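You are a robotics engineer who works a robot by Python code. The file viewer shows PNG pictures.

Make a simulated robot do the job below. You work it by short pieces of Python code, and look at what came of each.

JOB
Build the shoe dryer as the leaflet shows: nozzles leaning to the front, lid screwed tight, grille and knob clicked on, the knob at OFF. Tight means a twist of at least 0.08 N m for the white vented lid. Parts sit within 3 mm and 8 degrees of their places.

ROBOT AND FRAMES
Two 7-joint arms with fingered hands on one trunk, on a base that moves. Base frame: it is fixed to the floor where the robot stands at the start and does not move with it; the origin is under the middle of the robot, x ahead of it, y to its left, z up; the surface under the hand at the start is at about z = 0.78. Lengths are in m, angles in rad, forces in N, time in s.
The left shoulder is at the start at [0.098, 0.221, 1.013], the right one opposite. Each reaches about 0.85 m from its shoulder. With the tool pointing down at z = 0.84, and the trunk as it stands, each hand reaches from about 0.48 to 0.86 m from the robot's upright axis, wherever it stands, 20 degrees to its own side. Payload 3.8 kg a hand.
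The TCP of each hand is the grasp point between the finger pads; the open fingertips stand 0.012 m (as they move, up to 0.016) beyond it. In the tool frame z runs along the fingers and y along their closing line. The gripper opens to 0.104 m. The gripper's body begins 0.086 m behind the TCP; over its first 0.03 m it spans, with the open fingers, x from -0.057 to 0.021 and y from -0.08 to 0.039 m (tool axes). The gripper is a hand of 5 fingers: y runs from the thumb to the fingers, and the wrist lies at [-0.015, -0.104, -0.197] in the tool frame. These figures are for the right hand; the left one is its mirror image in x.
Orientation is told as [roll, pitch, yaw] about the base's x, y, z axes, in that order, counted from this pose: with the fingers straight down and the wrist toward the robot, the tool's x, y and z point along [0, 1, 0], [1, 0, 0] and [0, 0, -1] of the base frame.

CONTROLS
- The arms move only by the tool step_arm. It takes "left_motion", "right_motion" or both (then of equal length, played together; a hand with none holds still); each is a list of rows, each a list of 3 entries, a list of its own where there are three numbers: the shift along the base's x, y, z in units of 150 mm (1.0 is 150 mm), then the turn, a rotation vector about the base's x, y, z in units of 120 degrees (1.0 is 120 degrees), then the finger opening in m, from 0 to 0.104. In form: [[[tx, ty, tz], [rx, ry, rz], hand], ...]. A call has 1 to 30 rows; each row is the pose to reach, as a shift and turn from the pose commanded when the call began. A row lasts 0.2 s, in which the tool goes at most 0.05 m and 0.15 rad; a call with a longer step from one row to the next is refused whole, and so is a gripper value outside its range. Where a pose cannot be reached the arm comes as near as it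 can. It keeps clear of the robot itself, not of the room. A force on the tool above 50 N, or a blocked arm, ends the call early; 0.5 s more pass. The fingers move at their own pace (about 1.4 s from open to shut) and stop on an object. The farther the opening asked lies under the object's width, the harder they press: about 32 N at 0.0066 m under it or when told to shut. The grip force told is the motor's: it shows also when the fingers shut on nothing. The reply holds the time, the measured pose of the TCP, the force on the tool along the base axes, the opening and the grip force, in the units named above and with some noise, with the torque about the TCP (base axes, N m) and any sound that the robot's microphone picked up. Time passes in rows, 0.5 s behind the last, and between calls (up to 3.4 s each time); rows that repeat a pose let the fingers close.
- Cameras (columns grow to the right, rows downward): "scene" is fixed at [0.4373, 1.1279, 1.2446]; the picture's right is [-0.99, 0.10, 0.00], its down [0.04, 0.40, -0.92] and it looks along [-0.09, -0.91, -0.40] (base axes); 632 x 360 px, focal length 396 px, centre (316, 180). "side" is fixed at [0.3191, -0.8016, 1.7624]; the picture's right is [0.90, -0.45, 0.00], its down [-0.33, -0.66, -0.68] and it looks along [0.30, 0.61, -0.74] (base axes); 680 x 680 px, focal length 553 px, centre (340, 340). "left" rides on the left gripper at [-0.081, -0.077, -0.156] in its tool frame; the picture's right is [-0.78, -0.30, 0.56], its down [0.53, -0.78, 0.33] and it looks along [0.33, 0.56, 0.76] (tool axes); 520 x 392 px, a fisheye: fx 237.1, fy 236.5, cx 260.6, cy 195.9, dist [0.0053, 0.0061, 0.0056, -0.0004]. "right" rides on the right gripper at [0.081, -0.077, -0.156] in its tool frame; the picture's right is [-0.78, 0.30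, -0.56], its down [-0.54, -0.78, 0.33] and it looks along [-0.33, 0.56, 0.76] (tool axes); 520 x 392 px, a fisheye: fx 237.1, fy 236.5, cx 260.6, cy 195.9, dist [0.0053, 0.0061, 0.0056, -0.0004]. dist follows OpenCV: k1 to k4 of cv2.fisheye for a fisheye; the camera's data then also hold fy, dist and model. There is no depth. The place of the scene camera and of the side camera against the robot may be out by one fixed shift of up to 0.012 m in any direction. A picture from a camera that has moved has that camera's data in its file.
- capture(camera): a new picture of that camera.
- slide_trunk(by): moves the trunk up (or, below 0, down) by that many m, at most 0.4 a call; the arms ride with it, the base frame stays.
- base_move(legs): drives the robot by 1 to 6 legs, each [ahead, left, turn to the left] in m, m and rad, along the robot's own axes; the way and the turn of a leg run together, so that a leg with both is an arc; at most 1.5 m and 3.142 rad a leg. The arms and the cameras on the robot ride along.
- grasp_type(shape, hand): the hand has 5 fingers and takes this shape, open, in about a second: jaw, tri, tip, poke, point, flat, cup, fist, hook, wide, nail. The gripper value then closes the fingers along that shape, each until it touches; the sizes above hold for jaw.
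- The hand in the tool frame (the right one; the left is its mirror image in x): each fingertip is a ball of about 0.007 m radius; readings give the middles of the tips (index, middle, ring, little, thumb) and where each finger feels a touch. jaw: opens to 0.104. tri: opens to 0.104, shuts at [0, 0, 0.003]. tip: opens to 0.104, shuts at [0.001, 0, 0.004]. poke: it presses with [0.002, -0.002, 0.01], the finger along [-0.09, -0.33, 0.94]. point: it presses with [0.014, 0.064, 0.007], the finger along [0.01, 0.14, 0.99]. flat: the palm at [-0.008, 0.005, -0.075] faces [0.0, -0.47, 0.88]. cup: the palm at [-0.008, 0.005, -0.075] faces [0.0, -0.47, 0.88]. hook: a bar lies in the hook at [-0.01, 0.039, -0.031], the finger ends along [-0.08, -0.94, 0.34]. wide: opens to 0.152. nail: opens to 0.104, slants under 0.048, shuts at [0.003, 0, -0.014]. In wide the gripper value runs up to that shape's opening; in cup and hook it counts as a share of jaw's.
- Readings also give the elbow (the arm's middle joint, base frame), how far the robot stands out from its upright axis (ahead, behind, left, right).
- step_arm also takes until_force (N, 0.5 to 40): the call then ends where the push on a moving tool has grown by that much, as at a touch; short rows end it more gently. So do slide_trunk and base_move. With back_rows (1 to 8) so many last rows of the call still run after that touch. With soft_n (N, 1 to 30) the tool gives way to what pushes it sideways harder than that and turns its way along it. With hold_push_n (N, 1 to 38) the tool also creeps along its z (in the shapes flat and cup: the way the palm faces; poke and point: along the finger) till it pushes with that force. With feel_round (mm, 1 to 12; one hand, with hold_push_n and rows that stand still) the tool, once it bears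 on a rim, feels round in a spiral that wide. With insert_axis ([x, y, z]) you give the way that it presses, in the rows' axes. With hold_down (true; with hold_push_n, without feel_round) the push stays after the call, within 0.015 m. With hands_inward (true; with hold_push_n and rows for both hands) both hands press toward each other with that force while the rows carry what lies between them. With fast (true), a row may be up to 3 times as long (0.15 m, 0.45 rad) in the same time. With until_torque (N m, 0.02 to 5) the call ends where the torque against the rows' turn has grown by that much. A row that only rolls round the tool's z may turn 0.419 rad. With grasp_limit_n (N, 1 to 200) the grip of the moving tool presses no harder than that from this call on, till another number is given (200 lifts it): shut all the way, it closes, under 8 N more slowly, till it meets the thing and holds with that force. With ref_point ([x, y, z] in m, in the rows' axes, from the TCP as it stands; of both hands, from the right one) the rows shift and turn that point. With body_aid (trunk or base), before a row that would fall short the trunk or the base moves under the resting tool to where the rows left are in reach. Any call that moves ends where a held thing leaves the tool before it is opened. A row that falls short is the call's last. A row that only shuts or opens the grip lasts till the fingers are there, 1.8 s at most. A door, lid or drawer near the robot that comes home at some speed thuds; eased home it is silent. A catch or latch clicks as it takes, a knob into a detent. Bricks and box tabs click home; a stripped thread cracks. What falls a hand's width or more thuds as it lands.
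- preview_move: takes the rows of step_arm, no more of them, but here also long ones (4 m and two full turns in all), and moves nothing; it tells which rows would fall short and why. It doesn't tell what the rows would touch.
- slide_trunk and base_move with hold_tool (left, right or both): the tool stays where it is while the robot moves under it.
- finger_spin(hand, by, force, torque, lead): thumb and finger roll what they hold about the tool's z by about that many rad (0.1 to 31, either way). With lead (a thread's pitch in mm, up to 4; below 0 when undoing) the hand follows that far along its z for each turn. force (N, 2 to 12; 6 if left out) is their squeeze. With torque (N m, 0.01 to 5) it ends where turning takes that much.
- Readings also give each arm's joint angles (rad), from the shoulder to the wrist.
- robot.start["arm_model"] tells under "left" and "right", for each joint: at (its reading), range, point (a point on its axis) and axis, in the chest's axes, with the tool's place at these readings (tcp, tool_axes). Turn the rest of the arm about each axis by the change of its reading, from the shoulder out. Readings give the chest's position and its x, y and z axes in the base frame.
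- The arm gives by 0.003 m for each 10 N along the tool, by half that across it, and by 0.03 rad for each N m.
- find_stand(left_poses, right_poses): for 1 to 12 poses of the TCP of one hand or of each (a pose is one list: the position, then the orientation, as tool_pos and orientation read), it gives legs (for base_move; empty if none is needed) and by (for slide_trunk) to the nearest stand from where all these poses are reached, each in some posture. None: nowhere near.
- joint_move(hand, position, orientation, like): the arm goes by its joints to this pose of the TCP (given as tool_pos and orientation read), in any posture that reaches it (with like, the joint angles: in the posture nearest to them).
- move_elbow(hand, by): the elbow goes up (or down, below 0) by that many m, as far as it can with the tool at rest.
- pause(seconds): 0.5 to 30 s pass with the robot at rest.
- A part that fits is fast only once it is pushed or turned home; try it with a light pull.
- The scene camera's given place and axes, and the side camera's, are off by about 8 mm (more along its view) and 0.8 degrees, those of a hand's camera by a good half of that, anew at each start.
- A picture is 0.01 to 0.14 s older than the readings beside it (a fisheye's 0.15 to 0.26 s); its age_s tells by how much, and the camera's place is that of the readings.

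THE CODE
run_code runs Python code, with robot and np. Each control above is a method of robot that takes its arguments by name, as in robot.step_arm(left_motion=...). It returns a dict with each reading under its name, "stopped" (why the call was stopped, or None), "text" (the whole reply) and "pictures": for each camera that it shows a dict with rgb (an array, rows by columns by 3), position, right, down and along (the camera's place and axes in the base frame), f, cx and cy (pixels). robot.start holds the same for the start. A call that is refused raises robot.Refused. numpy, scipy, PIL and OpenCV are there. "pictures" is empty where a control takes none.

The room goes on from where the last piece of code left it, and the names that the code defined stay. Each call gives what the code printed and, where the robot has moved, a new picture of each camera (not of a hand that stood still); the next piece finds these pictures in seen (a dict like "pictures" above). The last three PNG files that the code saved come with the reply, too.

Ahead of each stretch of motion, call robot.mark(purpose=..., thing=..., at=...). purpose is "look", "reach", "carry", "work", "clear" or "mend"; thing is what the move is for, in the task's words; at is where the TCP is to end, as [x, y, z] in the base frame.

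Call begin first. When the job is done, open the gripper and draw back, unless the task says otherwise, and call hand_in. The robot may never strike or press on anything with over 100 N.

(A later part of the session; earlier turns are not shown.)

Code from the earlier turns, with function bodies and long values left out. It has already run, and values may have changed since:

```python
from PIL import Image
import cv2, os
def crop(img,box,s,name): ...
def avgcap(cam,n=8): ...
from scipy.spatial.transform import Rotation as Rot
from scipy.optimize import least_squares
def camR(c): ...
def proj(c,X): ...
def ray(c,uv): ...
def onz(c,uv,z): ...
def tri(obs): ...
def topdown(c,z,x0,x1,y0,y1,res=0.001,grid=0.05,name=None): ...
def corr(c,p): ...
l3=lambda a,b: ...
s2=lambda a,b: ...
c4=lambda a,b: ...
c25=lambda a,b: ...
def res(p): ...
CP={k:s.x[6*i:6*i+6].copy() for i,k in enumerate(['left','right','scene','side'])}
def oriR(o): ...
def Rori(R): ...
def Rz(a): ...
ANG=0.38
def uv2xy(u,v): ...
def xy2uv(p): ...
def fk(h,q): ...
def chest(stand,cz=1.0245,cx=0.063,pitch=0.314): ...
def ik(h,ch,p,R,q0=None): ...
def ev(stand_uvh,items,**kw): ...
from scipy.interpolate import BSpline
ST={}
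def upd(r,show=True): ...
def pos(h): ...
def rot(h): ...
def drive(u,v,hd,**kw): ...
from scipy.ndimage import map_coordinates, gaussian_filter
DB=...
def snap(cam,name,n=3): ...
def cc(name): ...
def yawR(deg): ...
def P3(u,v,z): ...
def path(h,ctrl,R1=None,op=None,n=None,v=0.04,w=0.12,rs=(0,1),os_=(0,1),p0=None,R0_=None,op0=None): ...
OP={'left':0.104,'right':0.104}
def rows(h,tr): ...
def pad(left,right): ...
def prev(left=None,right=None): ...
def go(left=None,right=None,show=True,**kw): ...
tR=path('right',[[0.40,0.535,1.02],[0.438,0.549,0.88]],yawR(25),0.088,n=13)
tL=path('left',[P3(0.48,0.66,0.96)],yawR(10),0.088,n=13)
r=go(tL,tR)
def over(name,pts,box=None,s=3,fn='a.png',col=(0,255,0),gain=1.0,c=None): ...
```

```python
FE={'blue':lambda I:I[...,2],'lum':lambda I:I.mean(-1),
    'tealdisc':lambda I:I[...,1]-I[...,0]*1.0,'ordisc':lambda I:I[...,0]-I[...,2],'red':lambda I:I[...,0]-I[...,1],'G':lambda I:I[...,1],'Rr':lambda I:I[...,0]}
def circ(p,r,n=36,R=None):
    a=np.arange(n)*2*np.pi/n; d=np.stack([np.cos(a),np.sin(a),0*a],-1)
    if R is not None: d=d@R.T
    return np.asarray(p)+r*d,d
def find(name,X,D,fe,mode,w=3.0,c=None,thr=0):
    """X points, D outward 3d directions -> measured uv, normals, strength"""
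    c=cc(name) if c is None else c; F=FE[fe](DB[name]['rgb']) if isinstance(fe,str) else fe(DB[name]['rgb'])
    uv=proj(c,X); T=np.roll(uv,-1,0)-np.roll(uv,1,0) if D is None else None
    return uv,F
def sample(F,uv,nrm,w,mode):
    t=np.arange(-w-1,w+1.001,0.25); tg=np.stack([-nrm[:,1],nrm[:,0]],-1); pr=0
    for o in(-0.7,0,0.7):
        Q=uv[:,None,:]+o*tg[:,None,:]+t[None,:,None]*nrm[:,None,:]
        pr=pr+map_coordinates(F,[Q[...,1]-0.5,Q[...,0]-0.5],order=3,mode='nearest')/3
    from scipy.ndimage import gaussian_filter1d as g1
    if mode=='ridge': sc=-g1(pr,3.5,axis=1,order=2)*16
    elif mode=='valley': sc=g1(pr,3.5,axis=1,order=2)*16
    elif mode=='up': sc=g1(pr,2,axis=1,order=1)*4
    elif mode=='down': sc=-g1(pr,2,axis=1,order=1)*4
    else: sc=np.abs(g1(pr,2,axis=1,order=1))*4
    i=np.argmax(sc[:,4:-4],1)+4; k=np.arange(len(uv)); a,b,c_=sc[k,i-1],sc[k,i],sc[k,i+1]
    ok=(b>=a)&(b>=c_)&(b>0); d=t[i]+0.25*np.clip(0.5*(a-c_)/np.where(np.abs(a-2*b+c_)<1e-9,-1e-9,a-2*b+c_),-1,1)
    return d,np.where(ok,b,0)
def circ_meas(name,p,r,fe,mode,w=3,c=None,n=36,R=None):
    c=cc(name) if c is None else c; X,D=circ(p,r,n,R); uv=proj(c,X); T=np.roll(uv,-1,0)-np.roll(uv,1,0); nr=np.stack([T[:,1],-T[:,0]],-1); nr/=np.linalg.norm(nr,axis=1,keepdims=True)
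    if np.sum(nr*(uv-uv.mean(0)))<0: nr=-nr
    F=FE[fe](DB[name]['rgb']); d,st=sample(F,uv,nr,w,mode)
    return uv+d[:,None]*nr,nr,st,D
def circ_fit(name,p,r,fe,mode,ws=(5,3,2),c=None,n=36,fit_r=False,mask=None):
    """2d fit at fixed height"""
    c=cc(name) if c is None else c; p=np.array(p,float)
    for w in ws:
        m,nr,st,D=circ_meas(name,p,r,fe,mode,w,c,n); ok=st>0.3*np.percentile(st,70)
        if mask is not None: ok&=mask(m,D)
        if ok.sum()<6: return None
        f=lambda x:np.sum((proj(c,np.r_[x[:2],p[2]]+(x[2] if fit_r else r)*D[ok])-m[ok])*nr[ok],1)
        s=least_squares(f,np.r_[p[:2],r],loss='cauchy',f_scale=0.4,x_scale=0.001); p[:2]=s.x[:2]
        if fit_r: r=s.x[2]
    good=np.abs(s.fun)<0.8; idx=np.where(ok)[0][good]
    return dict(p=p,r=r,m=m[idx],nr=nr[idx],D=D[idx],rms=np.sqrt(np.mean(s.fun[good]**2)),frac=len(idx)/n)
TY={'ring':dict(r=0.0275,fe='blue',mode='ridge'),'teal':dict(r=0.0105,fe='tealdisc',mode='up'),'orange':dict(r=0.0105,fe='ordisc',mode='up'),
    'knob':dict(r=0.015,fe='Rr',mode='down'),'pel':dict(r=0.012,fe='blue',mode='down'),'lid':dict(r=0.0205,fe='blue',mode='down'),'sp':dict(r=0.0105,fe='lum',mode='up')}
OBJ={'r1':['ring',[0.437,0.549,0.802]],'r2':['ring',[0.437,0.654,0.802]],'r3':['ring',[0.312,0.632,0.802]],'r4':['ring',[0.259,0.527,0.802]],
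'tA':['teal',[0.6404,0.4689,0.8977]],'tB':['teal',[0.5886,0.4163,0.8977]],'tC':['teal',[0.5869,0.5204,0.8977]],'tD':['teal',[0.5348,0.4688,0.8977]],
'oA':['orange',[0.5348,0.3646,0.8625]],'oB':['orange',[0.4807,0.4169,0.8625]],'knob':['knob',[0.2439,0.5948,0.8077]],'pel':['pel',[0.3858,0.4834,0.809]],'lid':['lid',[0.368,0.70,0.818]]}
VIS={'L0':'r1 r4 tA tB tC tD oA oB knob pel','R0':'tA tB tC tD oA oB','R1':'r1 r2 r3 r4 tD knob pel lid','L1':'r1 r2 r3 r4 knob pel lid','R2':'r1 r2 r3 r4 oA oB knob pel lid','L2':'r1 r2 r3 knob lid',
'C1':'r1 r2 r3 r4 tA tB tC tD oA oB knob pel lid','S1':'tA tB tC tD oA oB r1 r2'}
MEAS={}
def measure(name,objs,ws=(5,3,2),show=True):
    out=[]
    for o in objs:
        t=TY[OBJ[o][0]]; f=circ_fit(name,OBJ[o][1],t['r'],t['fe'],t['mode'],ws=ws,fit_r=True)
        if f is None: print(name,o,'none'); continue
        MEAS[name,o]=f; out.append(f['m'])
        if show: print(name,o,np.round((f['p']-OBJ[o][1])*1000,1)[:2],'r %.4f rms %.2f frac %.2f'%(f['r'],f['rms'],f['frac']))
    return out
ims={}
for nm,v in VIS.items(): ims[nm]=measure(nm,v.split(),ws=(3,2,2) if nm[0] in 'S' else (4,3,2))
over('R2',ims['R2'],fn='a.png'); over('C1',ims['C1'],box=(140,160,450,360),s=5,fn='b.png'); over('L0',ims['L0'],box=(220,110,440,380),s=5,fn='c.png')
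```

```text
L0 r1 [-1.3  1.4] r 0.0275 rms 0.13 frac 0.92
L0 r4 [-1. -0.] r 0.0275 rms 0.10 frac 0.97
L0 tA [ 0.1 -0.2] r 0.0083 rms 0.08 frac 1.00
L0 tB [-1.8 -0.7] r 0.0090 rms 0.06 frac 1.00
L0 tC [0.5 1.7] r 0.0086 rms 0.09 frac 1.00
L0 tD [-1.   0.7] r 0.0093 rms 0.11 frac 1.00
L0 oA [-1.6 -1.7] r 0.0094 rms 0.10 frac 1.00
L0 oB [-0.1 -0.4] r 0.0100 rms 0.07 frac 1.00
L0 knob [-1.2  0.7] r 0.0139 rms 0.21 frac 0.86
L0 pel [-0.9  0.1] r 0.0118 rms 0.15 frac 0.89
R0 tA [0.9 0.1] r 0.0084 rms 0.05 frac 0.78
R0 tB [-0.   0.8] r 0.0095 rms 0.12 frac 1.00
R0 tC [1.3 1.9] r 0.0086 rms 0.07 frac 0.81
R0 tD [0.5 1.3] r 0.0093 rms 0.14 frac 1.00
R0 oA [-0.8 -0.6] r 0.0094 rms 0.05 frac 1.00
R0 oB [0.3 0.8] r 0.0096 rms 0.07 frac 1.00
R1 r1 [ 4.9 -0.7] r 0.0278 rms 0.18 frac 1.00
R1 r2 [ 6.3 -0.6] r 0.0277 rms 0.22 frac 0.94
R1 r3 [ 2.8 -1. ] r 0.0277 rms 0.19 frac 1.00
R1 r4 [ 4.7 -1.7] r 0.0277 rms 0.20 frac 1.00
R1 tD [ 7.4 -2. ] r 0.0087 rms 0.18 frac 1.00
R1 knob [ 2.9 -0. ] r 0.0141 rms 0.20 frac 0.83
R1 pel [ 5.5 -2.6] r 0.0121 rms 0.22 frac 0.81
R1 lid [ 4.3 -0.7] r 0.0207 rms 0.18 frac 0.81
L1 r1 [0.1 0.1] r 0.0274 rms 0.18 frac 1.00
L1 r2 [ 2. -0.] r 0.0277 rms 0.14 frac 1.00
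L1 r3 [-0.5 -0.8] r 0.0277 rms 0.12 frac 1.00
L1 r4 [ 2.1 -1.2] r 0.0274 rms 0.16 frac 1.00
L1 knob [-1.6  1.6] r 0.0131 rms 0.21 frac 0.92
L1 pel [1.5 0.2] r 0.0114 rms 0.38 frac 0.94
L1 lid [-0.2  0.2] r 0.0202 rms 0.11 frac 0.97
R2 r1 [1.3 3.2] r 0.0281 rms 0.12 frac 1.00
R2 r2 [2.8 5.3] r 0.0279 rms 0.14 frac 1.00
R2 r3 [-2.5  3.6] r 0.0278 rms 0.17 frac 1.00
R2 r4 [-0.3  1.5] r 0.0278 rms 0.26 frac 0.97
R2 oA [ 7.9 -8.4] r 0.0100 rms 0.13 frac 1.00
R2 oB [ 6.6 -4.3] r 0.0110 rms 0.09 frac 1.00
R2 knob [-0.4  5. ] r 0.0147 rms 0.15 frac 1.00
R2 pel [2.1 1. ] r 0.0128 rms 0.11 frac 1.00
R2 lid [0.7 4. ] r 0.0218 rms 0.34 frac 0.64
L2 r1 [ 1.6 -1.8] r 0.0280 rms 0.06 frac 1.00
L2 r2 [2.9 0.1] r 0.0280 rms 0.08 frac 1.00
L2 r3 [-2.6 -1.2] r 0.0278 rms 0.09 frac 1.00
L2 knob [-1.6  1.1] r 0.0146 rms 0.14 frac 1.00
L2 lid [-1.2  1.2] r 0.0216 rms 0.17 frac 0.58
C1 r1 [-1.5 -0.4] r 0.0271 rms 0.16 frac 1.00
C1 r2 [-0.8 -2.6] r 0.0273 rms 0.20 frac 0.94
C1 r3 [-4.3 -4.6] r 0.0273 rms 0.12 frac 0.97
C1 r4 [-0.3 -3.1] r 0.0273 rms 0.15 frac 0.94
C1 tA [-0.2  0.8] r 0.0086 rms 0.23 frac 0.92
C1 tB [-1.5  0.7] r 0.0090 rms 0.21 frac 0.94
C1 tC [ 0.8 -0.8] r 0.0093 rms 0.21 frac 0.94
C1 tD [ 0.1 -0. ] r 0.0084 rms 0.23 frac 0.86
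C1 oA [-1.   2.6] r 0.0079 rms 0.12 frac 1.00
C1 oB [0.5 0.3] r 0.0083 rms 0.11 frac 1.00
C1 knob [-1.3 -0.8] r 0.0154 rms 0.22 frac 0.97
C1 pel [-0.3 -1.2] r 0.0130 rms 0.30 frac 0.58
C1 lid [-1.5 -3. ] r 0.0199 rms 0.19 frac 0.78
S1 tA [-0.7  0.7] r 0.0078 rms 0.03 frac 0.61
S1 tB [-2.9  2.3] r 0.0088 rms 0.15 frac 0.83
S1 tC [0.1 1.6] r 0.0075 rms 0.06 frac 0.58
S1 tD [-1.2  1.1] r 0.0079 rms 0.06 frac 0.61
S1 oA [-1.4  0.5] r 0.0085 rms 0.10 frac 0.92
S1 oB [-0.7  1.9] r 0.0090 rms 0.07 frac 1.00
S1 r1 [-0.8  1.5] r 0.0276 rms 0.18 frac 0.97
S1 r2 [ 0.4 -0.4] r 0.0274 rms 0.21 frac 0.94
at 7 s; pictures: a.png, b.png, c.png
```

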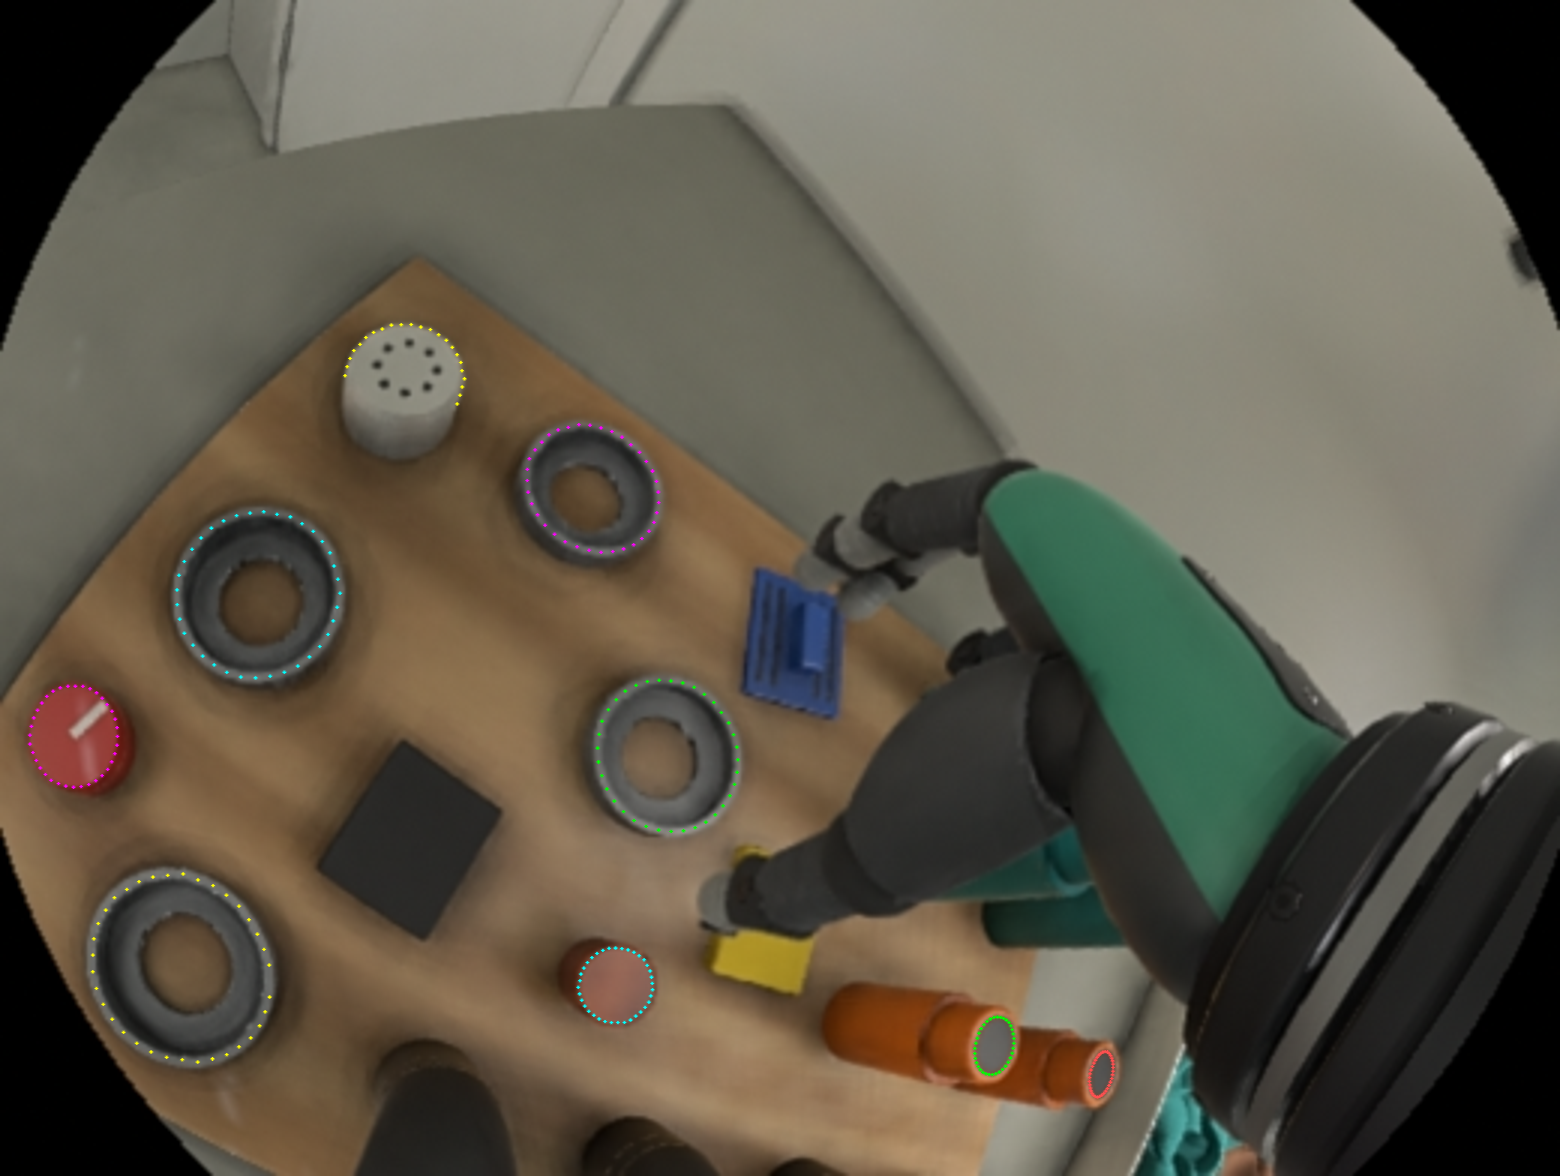

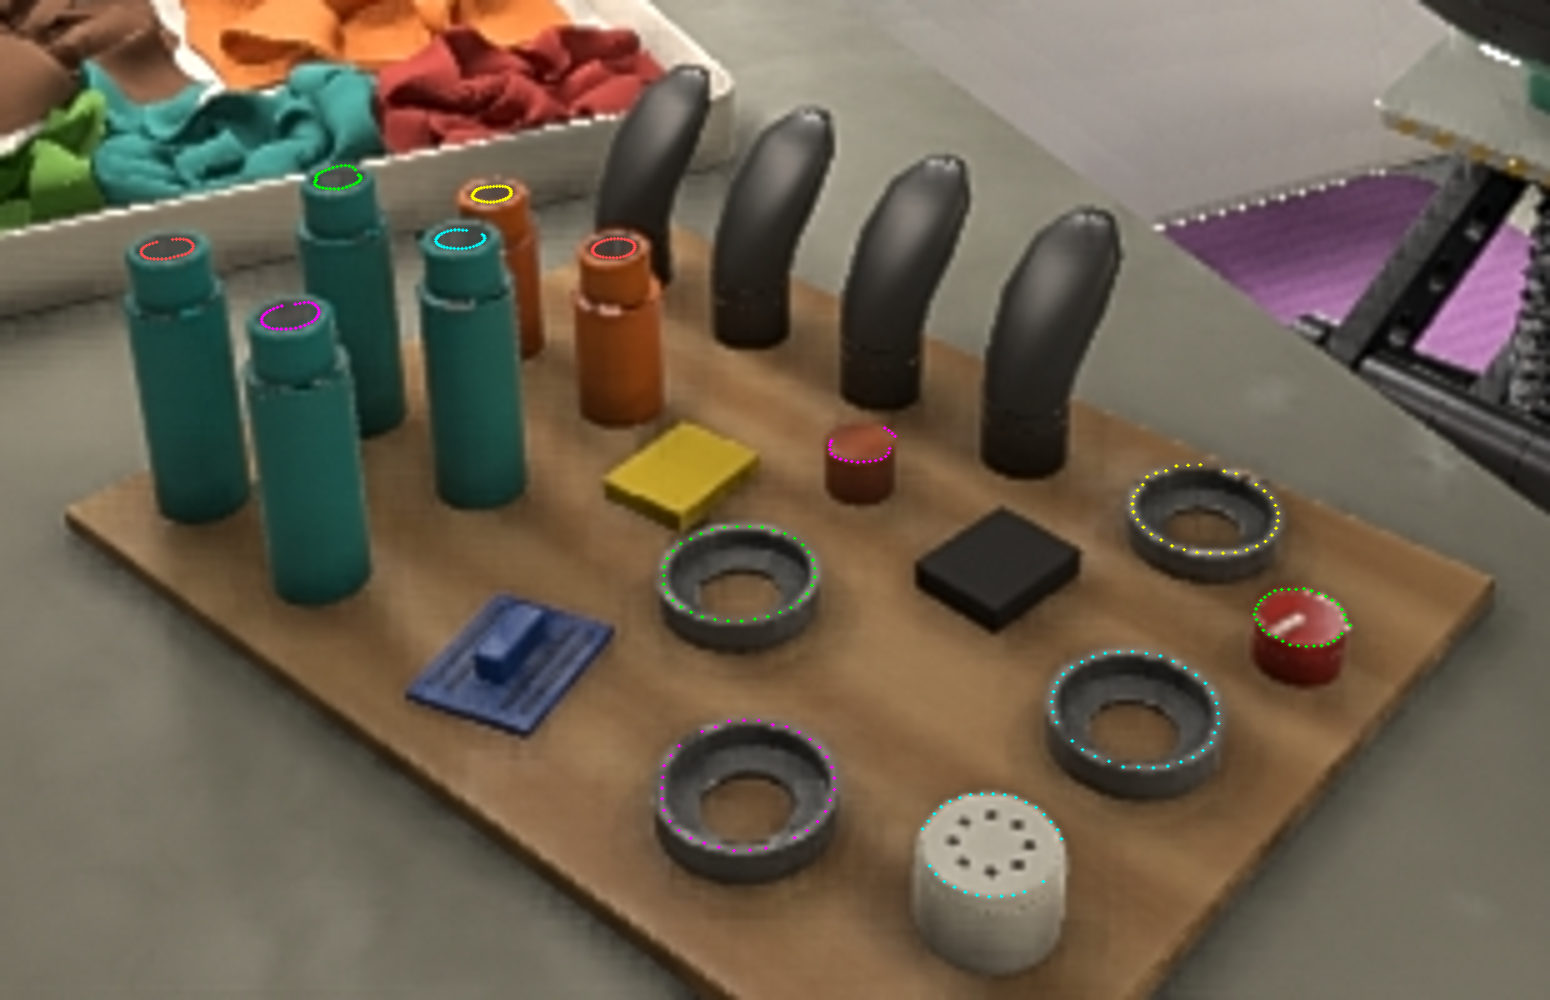

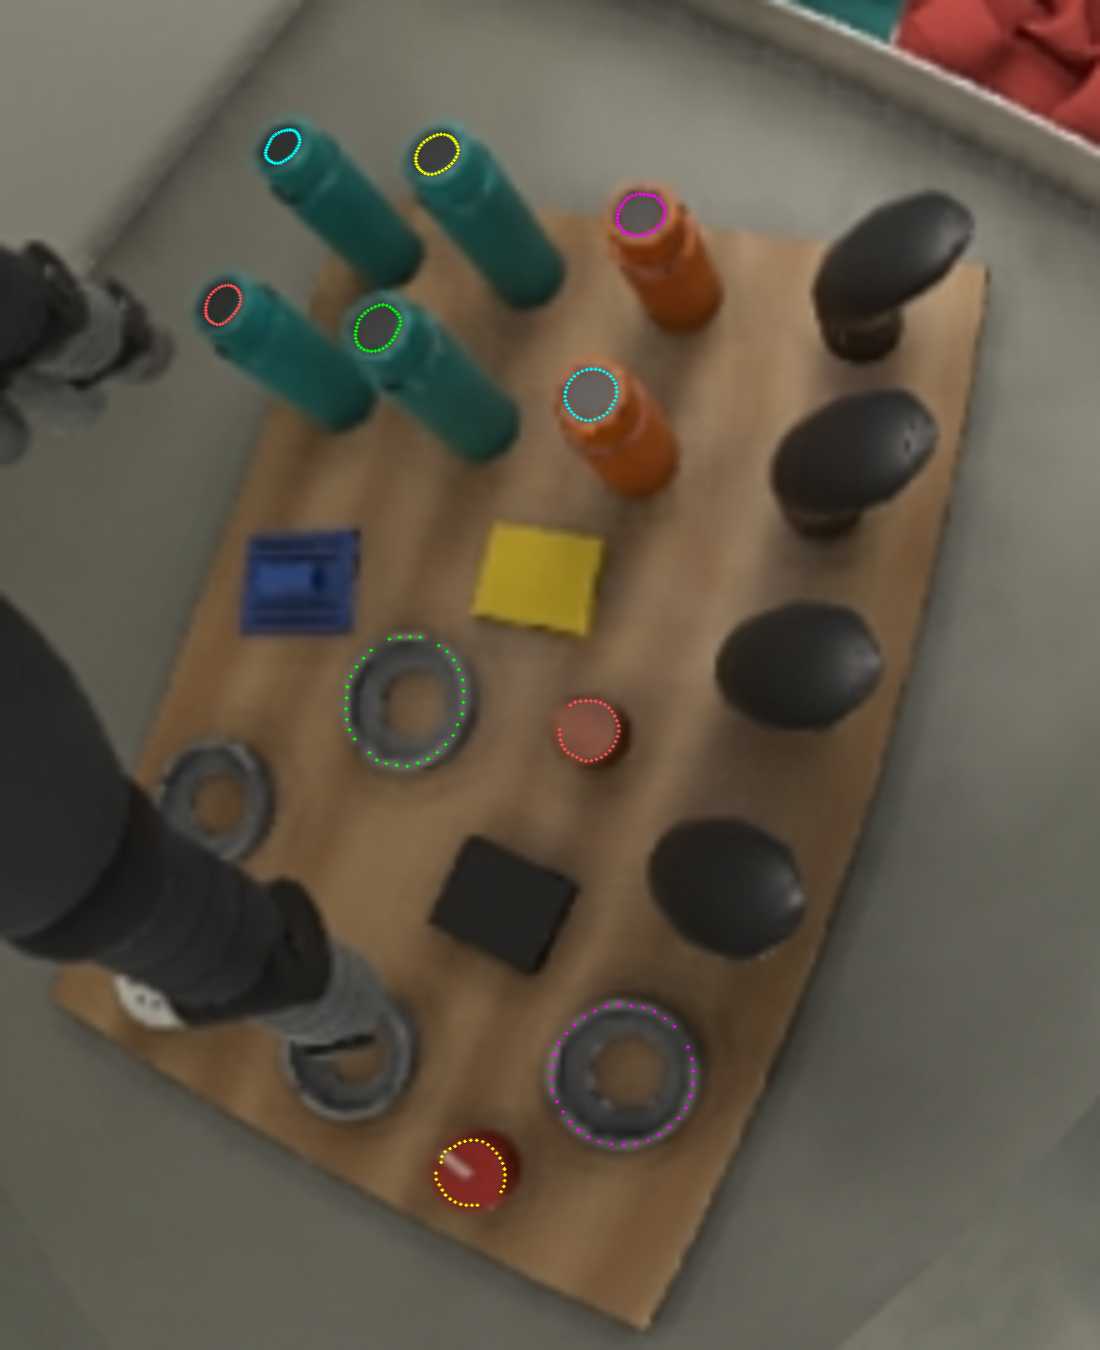

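```python
NOM={'right':(np.array([0.081,-0.077,-0.156]),np.array([[-0.7762,-0.5350,-0.3335],[0.2962,-0.7766,0.5563],[-0.5566,0.3331,0.7611]])),
     'left':(np.array([-0.081,-0.077,-0.156]),np.array([[-0.7762,0.5350,0.3335],[-0.2962,-0.7766,0.5563],[0.5566,0.3331,0.7611]]))}
def mkcam(c,p,R): 
    q=dict(c); q['position']=p; q['right'],q['down'],q['along']=R.T; return q
for k,h in(('L0','left'),('R0','right')):
    DB[k]['tcp']=np.array(robot.start[h+'_tool_pos']); DB[k]['R']=oriR(robot.start[h+'_orientation']); DB[k]['tips']=np.array(robot.start[h+'_fingertips'])
def fromtcp(c):
    t,R=NOM[c['cam']]; return mkcam(c,c['tcp']+c['R']@t,c['R']@R)
def toolcam(h,p=None):
    t,R=NOM[h]; return corr(mkcam(DB['R0'],t,R),CP[h] if p is None else p)
PT={}   # (picture,object)->(uv,sigma)
for (nm,o),f in MEAS.items():
    sg={'ring':0.15,'teal':0.2,'orange':0.2,'knob':0.4,'pel':0.4,'lid':0.5}[OBJ[o][0]]*(1.5 if nm[0] in 'SC' else 1)
    PT[nm,o]=(proj(cc(nm),f['p']),sg)
TIPS=[('right',DB['R2']['tips'][0],l3(820,569)),('right',DB['R2']['tips'][1],l3(864,597)),('right',DB['R2']['tips'][4],l3(721,902)),
      ('left',DB['L2']['tips'][0],l3(770,575)),('left',DB['L2']['tips'][1],l3(723,612)),('left',DB['L2']['tips'][4],l3(838,832))]
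PD={}
def BA(src='cam',sp=0.001,sr=0.002,verbose=True,extra=None):
    pics=sorted({k[0] for k in PT}); hp=[p for p in pics if DB[p]['cam'] in('left','right')]; objs=sorted({k[1] for k in PT})
    ks=['left','right','scene','side']; base={p:(fromtcp(DB[p]) if (src=='tcp' and p in hp) else DB[p]) for p in pics}
    by={p:[o for o in objs if (p,o) in PT] for p in pics}; oi={o:i for i,o in enumerate(objs)}
    UV={p:np.array([PT[p,o][0] for o in by[p]]) for p in pics}; SG={p:np.array([PT[p,o][1] for o in by[p]])[:,None] for p in pics}
    def un(x): return dict(zip(ks,x[:24].reshape(4,6))),dict(zip(hp,x[24:24+6*len(hp)].reshape(-1,6))),x[24+6*len(hp):].reshape(-1,3)
    def f(x):
        cp,pd,X=un(x); r=[]
        for p in pics:
            c=corr(base[p],cp[DB[p]['cam']]+pd.get(p,0)); r.append(((proj(c,X[[oi[o] for o in by[p]]])-UV[p])/SG[p]).ravel())
        for h,t,uv in TIPS: r.append((proj(toolcam(h,cp[h]),t)-uv)/1.5)
        for k in ks: r.append(cp[k]/(np.array([.003]*3+[.005]*3) if k in('left','right') else np.array([.008]*3+[.009]*3)))
        for p in hp: r.append(pd[p]/np.array([sp]*3+[sr]*3))
        for ty in {OBJ[o][0] for o in objs}:
            z=np.array([X[oi[o],2] for o in objs if OBJ[o][0]==ty]); r.append((z-z.mean())/0.0002)
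        if extra: r.append(extra({o:X[oi[o]] for o in objs}))
        return np.concatenate(r)
    x0=np.r_[np.concatenate([CP[k] for k in ks]),np.concatenate([PD.get(p,np.zeros(6)) for p in hp]),np.array([OBJ[o][1] for o in objs]).ravel()]
    s=least_squares(f,x0,loss='soft_l1',f_scale=2,x_scale=0.001); cp,pd,X=un(s.x)
    if verbose:
        print(src,'cost',s.cost,'n',len(s.fun))
        for k in ks: print(' ',k,np.round(cp[k]*1000,1))
        for p in hp: print(' ',p,np.round(pd[p]*1000,1))
        i=0
        for p in pics:
            n=2*len(by[p]); print('  ',p,'%.2f'%np.sqrt(np.mean((s.fun[i:i+n].reshape(-1,2)*SG[p])**2)),end=''); i+=n
        print('\n tips',np.round(s.fun[i:i+2*len(TIPS)]*1.5,1))
    return cp,pd,{o:X[oi[o]] for o in objs}
o1=BA('cam'); o2=BA('tcp')
for o in o1[2]: print(o,o1[2][o],o2[2][o])
```

```text
cam cost 33.2348226127792 n 217
  left [ 0.9  2.1  3.3 -4.8 -0.1 -2.8]
  right [-3.1  0.3 -2.9  7.9 -6.9  1. ]
  scene [-4.7 -0.2 -1.4 -7.9  1.8 -9.9]
  side [-4.6 -2.   0.5  0.1 -4.9  4. ]
  L0 [-0.   0.8 -0.3 -1.3  0.3 -0.4]
  L1 [-0.5  0.1 -0.6  1.1  0.4 -1.8]
  L2 [ 1.4 -0.3  1.6 -0.9 -0.4  1.4]
  R0 [-0.4 -0.1  0.1  0.3 -0.3 -0.3]
  R1 [ 0.1 -0.5 -0.8  1.4  0.1 -0.9]
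  R2 [ 0.9  0.7 -0.1 -0.6  0.2  1.7]
   C1 0.19   L0 0.12   L1 0.15   L2 0.18   R0 0.10   R1 0.15   R2 0.13   S1 0.15
 tips [-2.6 -0.1 -2.9  1.2  2.2 -0.9 -0.2 -0.5  0.4 -1.2 -1.1  0.7]
tcp cost 30.50377403053386 n 217
  left [ 0.6  1.8  2.  -3.9  2.3 -2.7]
  right [-3.4 -0.2 -3.3  5.9 -8.5  0.6]
  scene [-6.5 -1.5 -2.  -7.5  1.9 -9.3]
  side [-3.2 -2.4 -2.   0.3 -4.   3.2]
  L0 [-0.   0.3  0.  -0.5  0.6 -0.1]
  L1 [-0.5 -0.3 -0.3  0.9 -0.2 -2.7]
  L2 [ 1.7  0.   0.6 -0.9  0.5  1.9]
  R0 [-0.4 -0.1  0.1  0.5 -0.3 -0.5]
  R1 [-0.5  0.2 -1.1 -0.3 -0.7 -0.4]
  R2 [ 0.9 -0.3  0.1  0.8  0.5  1.4]
   C1 0.19   L0 0.13   L1 0.14   L2 0.18   R0 0.10   R1 0.14   R2 0.13   S1 0.16
 tips [-1.8 -0.  -2.2  1.3  3.1 -1.  -0.3  0.1  0.4 -0.6 -1.3  0.8]
knob [0.2399 0.5986 0.8101] [0.2414 0.5976 0.8111]
lid [0.3633 0.7021 0.8204] [0.365  0.7011 0.8213]
oA [0.5274 0.3666 0.8684] [0.5291 0.3653 0.8697]
oB [0.4752 0.4195 0.8685] [0.4768 0.4183 0.8698]
pel [0.3816 0.4862 0.8139] [0.3831 0.4849 0.8151]
r1 [0.4307 0.5523 0.8071] [0.4324 0.5511 0.8081]
r2 [0.432  0.6565 0.8071] [0.4337 0.6554 0.8081]
r3 [0.3052 0.6335 0.807 ] [0.3068 0.6325 0.808 ]
r4 [0.2558 0.5288 0.807 ] [0.2572 0.5276 0.808 ]
tA [0.6333 0.4713 0.9026] [0.6352 0.4701 0.904 ]
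tB [0.5805 0.4189 0.9028] [0.5823 0.4176 0.9042]
tC [0.5808 0.5239 0.9026] [0.5826 0.5229 0.904 ]
tD [0.5284 0.472  0.9026] [0.5301 0.4708 0.904 ]
at 7 s; pictures: none, as the robot has not moved
```

```python
def accept(o):
    CP.update({k:v.copy() for k,v in o[0].items()}); PD.update({k:v.copy() for k,v in o[1].items()})
    for k,v in o[2].items(): OBJ[k][1]=v.copy()
accept(o2)
def cc(name):
    c=DB[name]
    if c['cam'] in('left','right'): return corr(fromtcp(c),CP[c['cam']]+PD.get(name,0))
    return corr(c,CP[c['cam']])
def truetool(name):
    c=cc(name); t=toolcam(c['cam']); R=camR(c)@camR(t).T; return np.asarray(c['position'])-R@t['position'],R
print(tri([(cc('R2'),l3(419,256)),(cc('L2'),l3(1015,440))]))
print(tri([(cc('L0'),l3(1047,1126)),(cc('L2'),l3(1483,897)),(cc('C1'),(140+1493/5,160+580/5))]))
print(tri([(cc('L0'),l3(1253,490)),(cc('R0'),l3(305,600))]))
for nm in('R2','L2'):
    p,R=truetool(nm); print(nm,p-DB[nm]['tcp'],Rori(R),Rori(DB[nm]['R']))
def ringpts(p,h=0.014,r=0.03):
    return [circ(p,r,48)[0],circ(np.array(p)-[0,0,h],r,48)[0],circ(np.array(p)-[0,0,h-0.003],0.015,24)[0]]
over('C1',ringpts(OBJ['r2'][1])+ringpts(OBJ['r3'][1]),box=(260,280,400,350),s=10,fn='a.png')
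over('R2',ringpts(OBJ['r1'][1])+ringpts(OBJ['r2'][1]),box=(160,130,260,290),s=7,fn='b.png',gain=1.3)
```

```text
(array([0.3805, 0.7837, 0.7939]), [array([-0.8,  0.7]), array([-0.5, -0.7])])
(array([0.1564, 0.5603, 0.7932]), [array([-0.2, -0.3]), array([0.2, 0.7]), array([-0.1,  0. ])])
(array([0.461 , 0.251 , 0.7969]), [array([0.2, 0.2]), array([ 0.1, -0.3])])
R2 [0.0009 0.0001 0.0005] [-0.0014  0.0017  0.8092] [-0.002  0.003  0.81 ]
L2 [ 0.0002 -0.001  -0.0015] [-0.0001 -0.0015  0.5519] [-0.001 -0.003  0.553]
at 7 s; pictures: a.png, b.png
```

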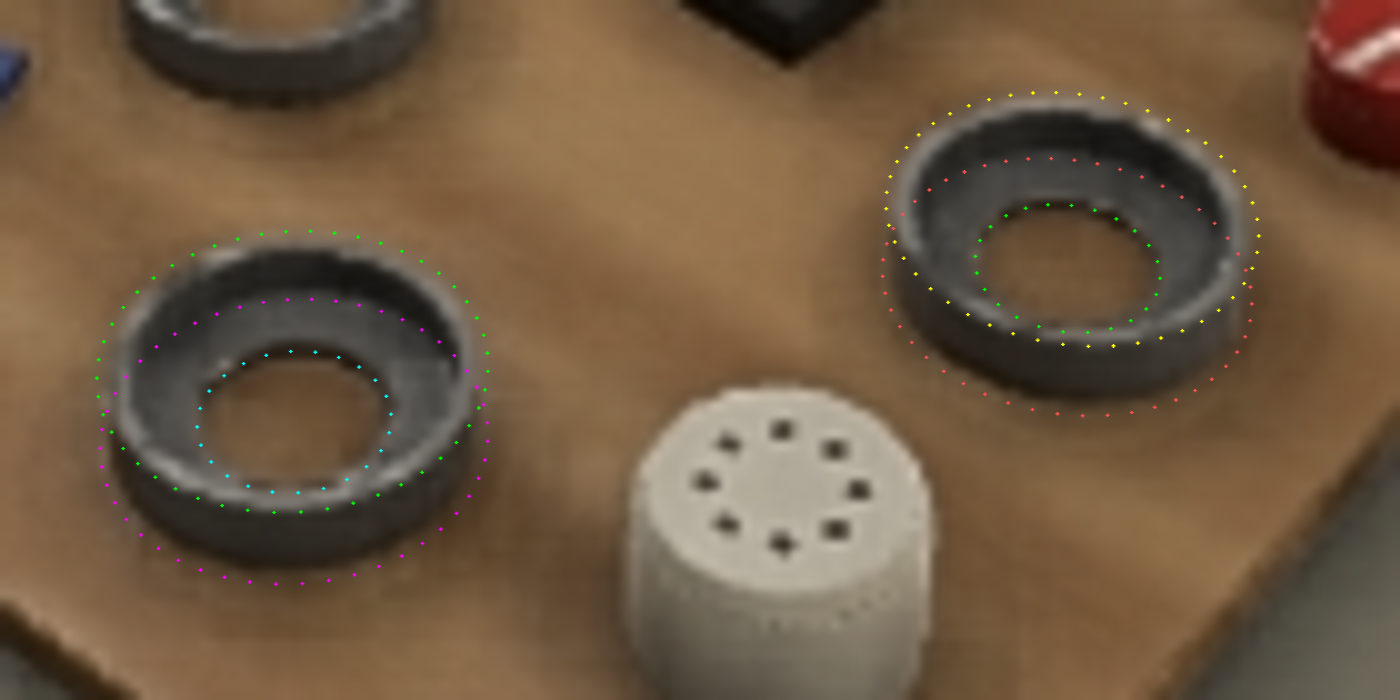

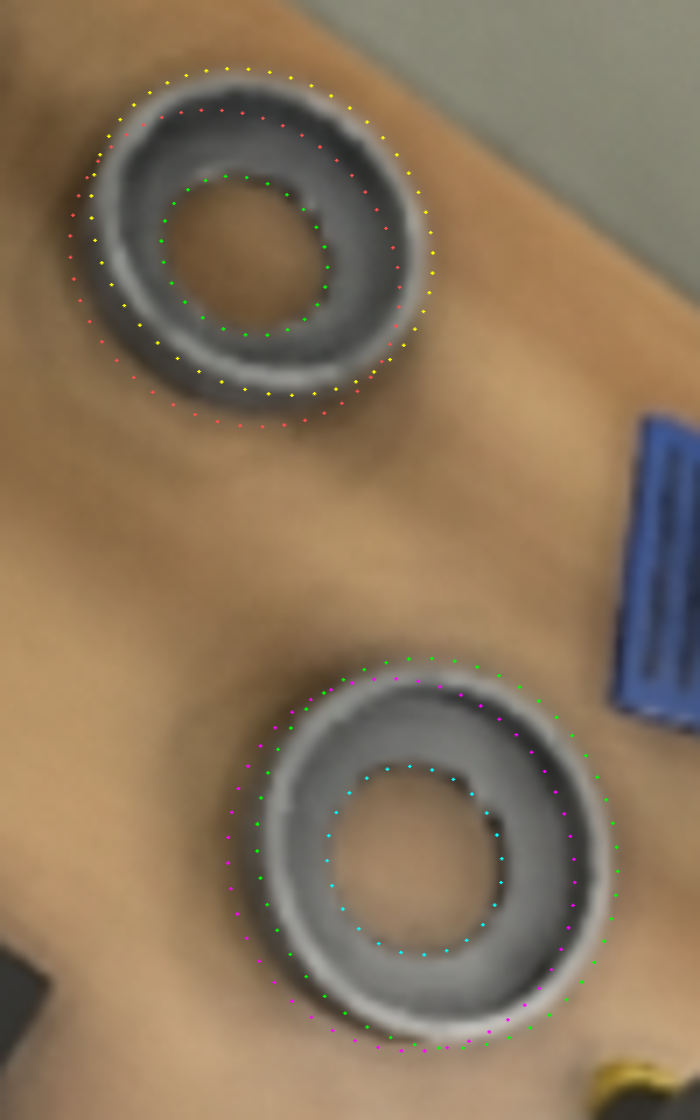

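```python
ZB=0.795
off=truetool('R2')[0]-DB['R2']['tcp']
g=np.r_[OBJ['r1'][1][:2],ZB+0.0165]-off
robot.mark(purpose='reach',thing='grey ring',at=list(map(float,g)))
r=go(right=path('right',[g+[0,0,0.03],g],yawR(25),0.078,n=6)); print(r['right_fingertips'])
q=snap('right','R3'); snap('scene','C3')
over('R3',ringpts(OBJ['r1'][1],0.013,0.0285)+[q['tcp']+q['tips']@q['R'].T],fn='a.png',gain=1.3)
over('C3',[q['tcp']+q['tips']@q['R'].T],box=(220,200,380,330),s=8,fn='b.png',gain=1.2)
```

```text
t 8.9 stopped: None | base [-0.1019, 0.1669, 0.66]
   left [0.2014, 0.7898, 0.9595] [-0.001, -0.003, 0.553] F [-0.1, -0.6, -0.6] T [0.01, -0.01, 0.02] op 0.0891 g 0.0 elb [0.05 0.71] 1.11
   right [0.4306, 0.5535, 0.8115] [0.003, -0.004, 0.818] F [-0.4, 0.3, 0.4] T [0.0, 0.0, 0.0] op 0.0776 g 0.0 elb [ 0.42 -0.02] 1.02
   >> ["right joints allow a turn about the tool's z of: [1.745, -0.524]"]
   err right [-0.9  2.6  0.5] [ 0.28 -0.03  0.1 ]
[[0.0093, 0.0468, 0.0039], [-0.0096, 0.046, 0.0043], [-0.0248, -0.0076, -0.0553], [-0.0359, -0.0077, -0.0625], [-0.0006, -0.0468, 0.0031]]
at 9 s; pictures: scene, right, left, side, a.png, b.png
```

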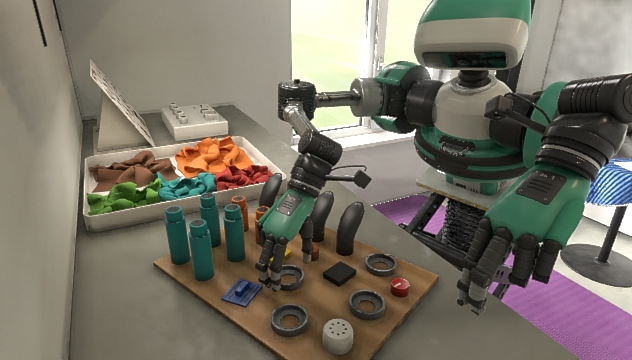

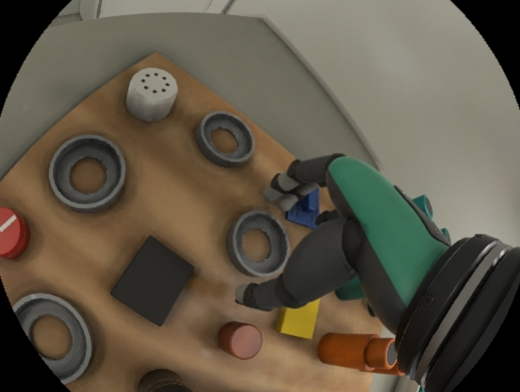

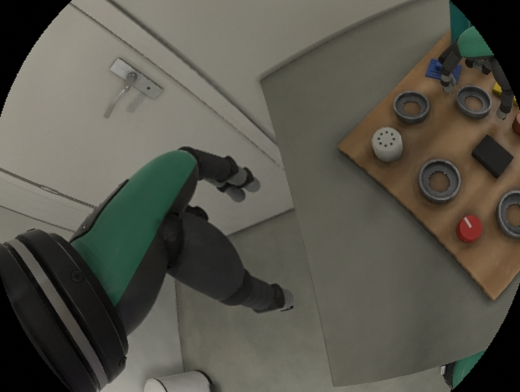

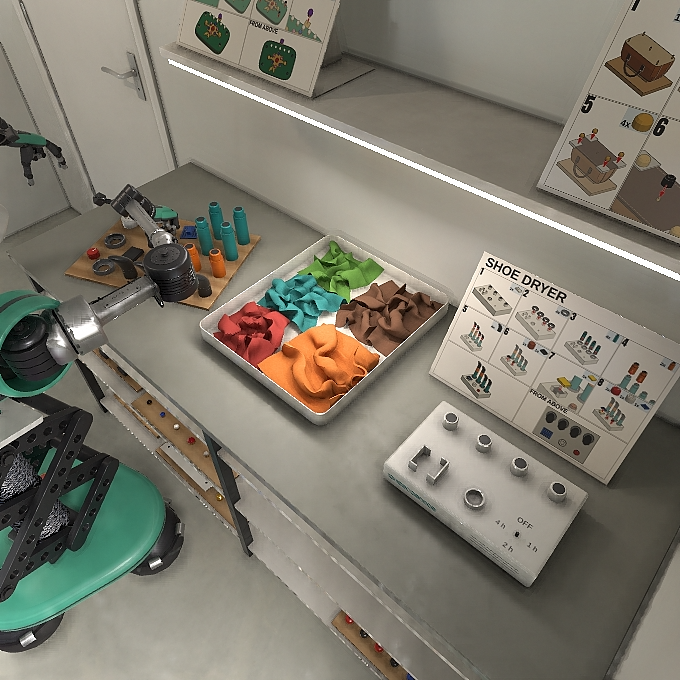

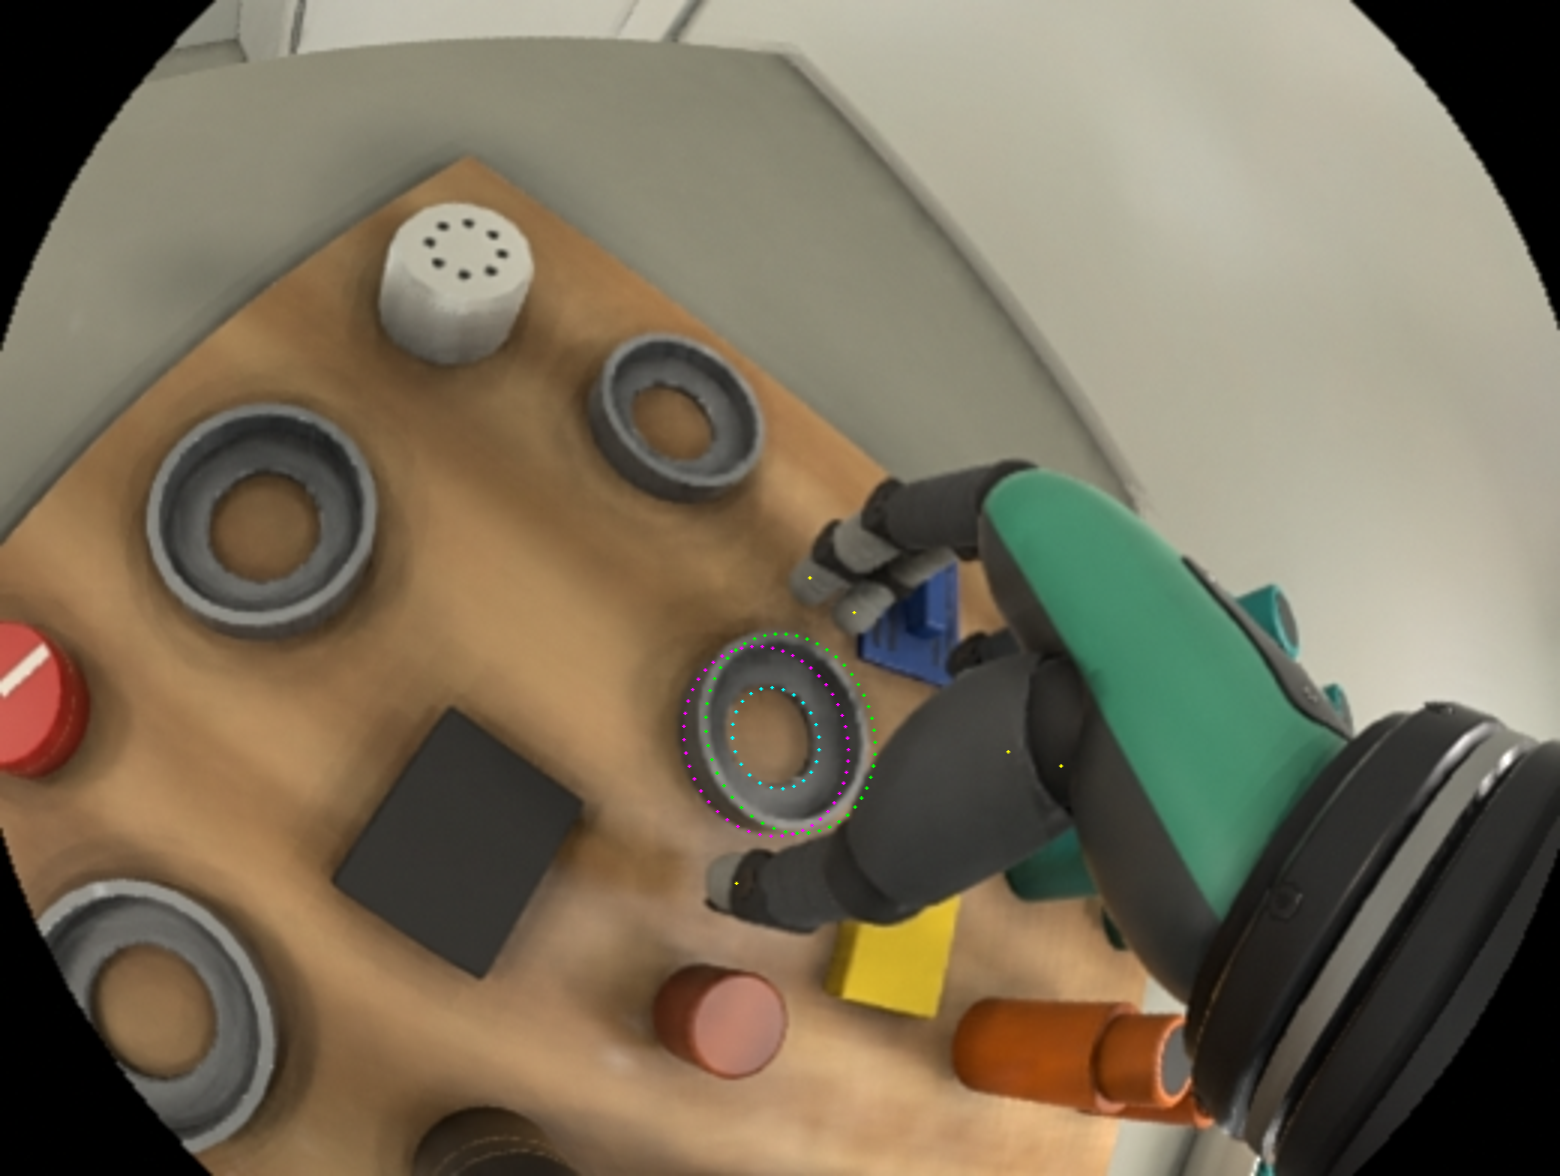

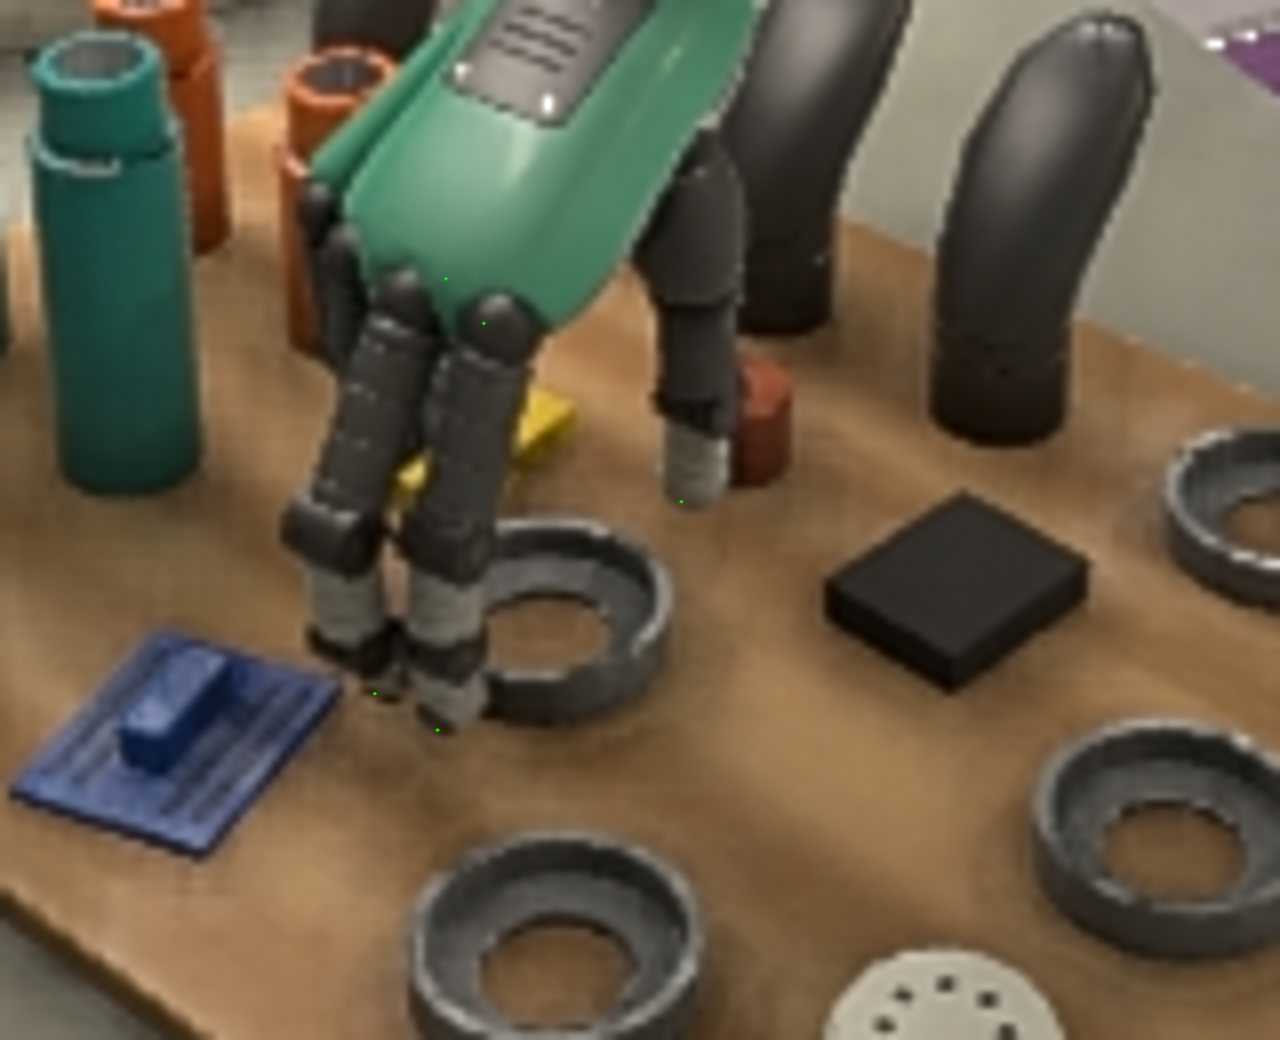

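```python
print(ST['left_fingertips'])
SGM={'ring':0.15,'teal':0.2,'orange':0.2,'knob':0.4,'pel':0.4,'lid':0.5,'sp':0.15}
def addm(nm,objs,ws=(5,3,2),show=True):
    out=measure(nm,objs,ws,show)
    for o in objs:
        if (nm,o) in MEAS: PT[nm,o]=(proj(cc(nm),MEAS[nm,o]['p']),SGM[OBJ[o][0]]*(1.5 if DB[nm]['cam'] in('side','scene') else 1))
    return out
addm('R3','r1 r2 r3 pel'.split())
o=BA('tcp'); accept(o)
for nm in('R2','R3'):
    p,R=truetool(nm); print(nm,p,p-DB[nm]['tcp'],Rori(R),Rori(DB[nm]['R']))
p,R=truetool('R3'); print('ring in tool',R.T@(OBJ['r1'][1]-p), OBJ['r1'][1])
```

```text
[[-0.008, 0.0511, 0.0035], [0.009, 0.0517, 0.0042], [0.0237, -0.007, -0.0548], [0.0362, -0.0083, -0.0622], [0.0002, -0.0522, 0.0032]]
R3 r1 [-2.1  1.3] r 0.0268 rms 0.26 frac 0.97
R3 r2 [-2.2 -0.4] r 0.0266 rms 0.18 frac 1.00
R3 r3 [0.1 0.1] r 0.0263 rms 0.30 frac 0.92
R3 pel [-0.2  2.1] r 0.0122 rms 0.20 frac 1.00
tcp cost 35.01517809942237 n 231
  left [ 0.6  1.9  2.7 -4.1  2.1 -2.8]
  right [-3.5 -0.1 -3.3  6.4 -7.6  0.5]
  scene [-6.5 -0.2 -3.2 -7.2  1.5 -9.2]
  side [-2.2 -1.9 -3.1  0.2 -4.   2.8]
  L0 [ 0.   0.3 -0.  -0.4  0.6 -0.3]
  L1 [-0.6 -0.2 -0.4  0.7 -0.2 -2.7]
  L2 [ 1.6  0.1  0.8 -0.9  0.3  2.1]
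  R0 [-0.5 -0.1  0.2  0.3 -0.2 -0.6]
  R1 [-0.9  0.2 -0.9 -0.4 -1.7 -0.5]
  R2 [ 0.4 -0.5  1.   0.7 -0.1  1.3]
  R3 [ 1.   0.3 -1.3  0.4  1.6  0.3]
   C1 0.18   L0 0.15   L1 0.16   L2 0.18   R0 0.10   R1 0.16   R2 0.13   R3 0.19   S1 0.16
 tips [-2.   0.  -2.3  1.3  2.9 -1.  -0.3 -0.1  0.3 -0.8 -1.2  0.9]
R2 [0.4369 0.5491 0.8772] [ 0.001   0.0007 -0.0004] [-0.001   0.0021  0.8094] [-0.002  0.003  0.81 ]
R3 [0.4308 0.5527 0.8131] [ 0.0002 -0.0008  0.0016] [ 0.002  -0.0053  0.8175] [ 0.003 -0.004  0.818]
ring in tool [-0.0023  0.0005  0.0063] [0.4328 0.5516 0.8068]
at 9 s; pictures: none, as the robot has not moved
```

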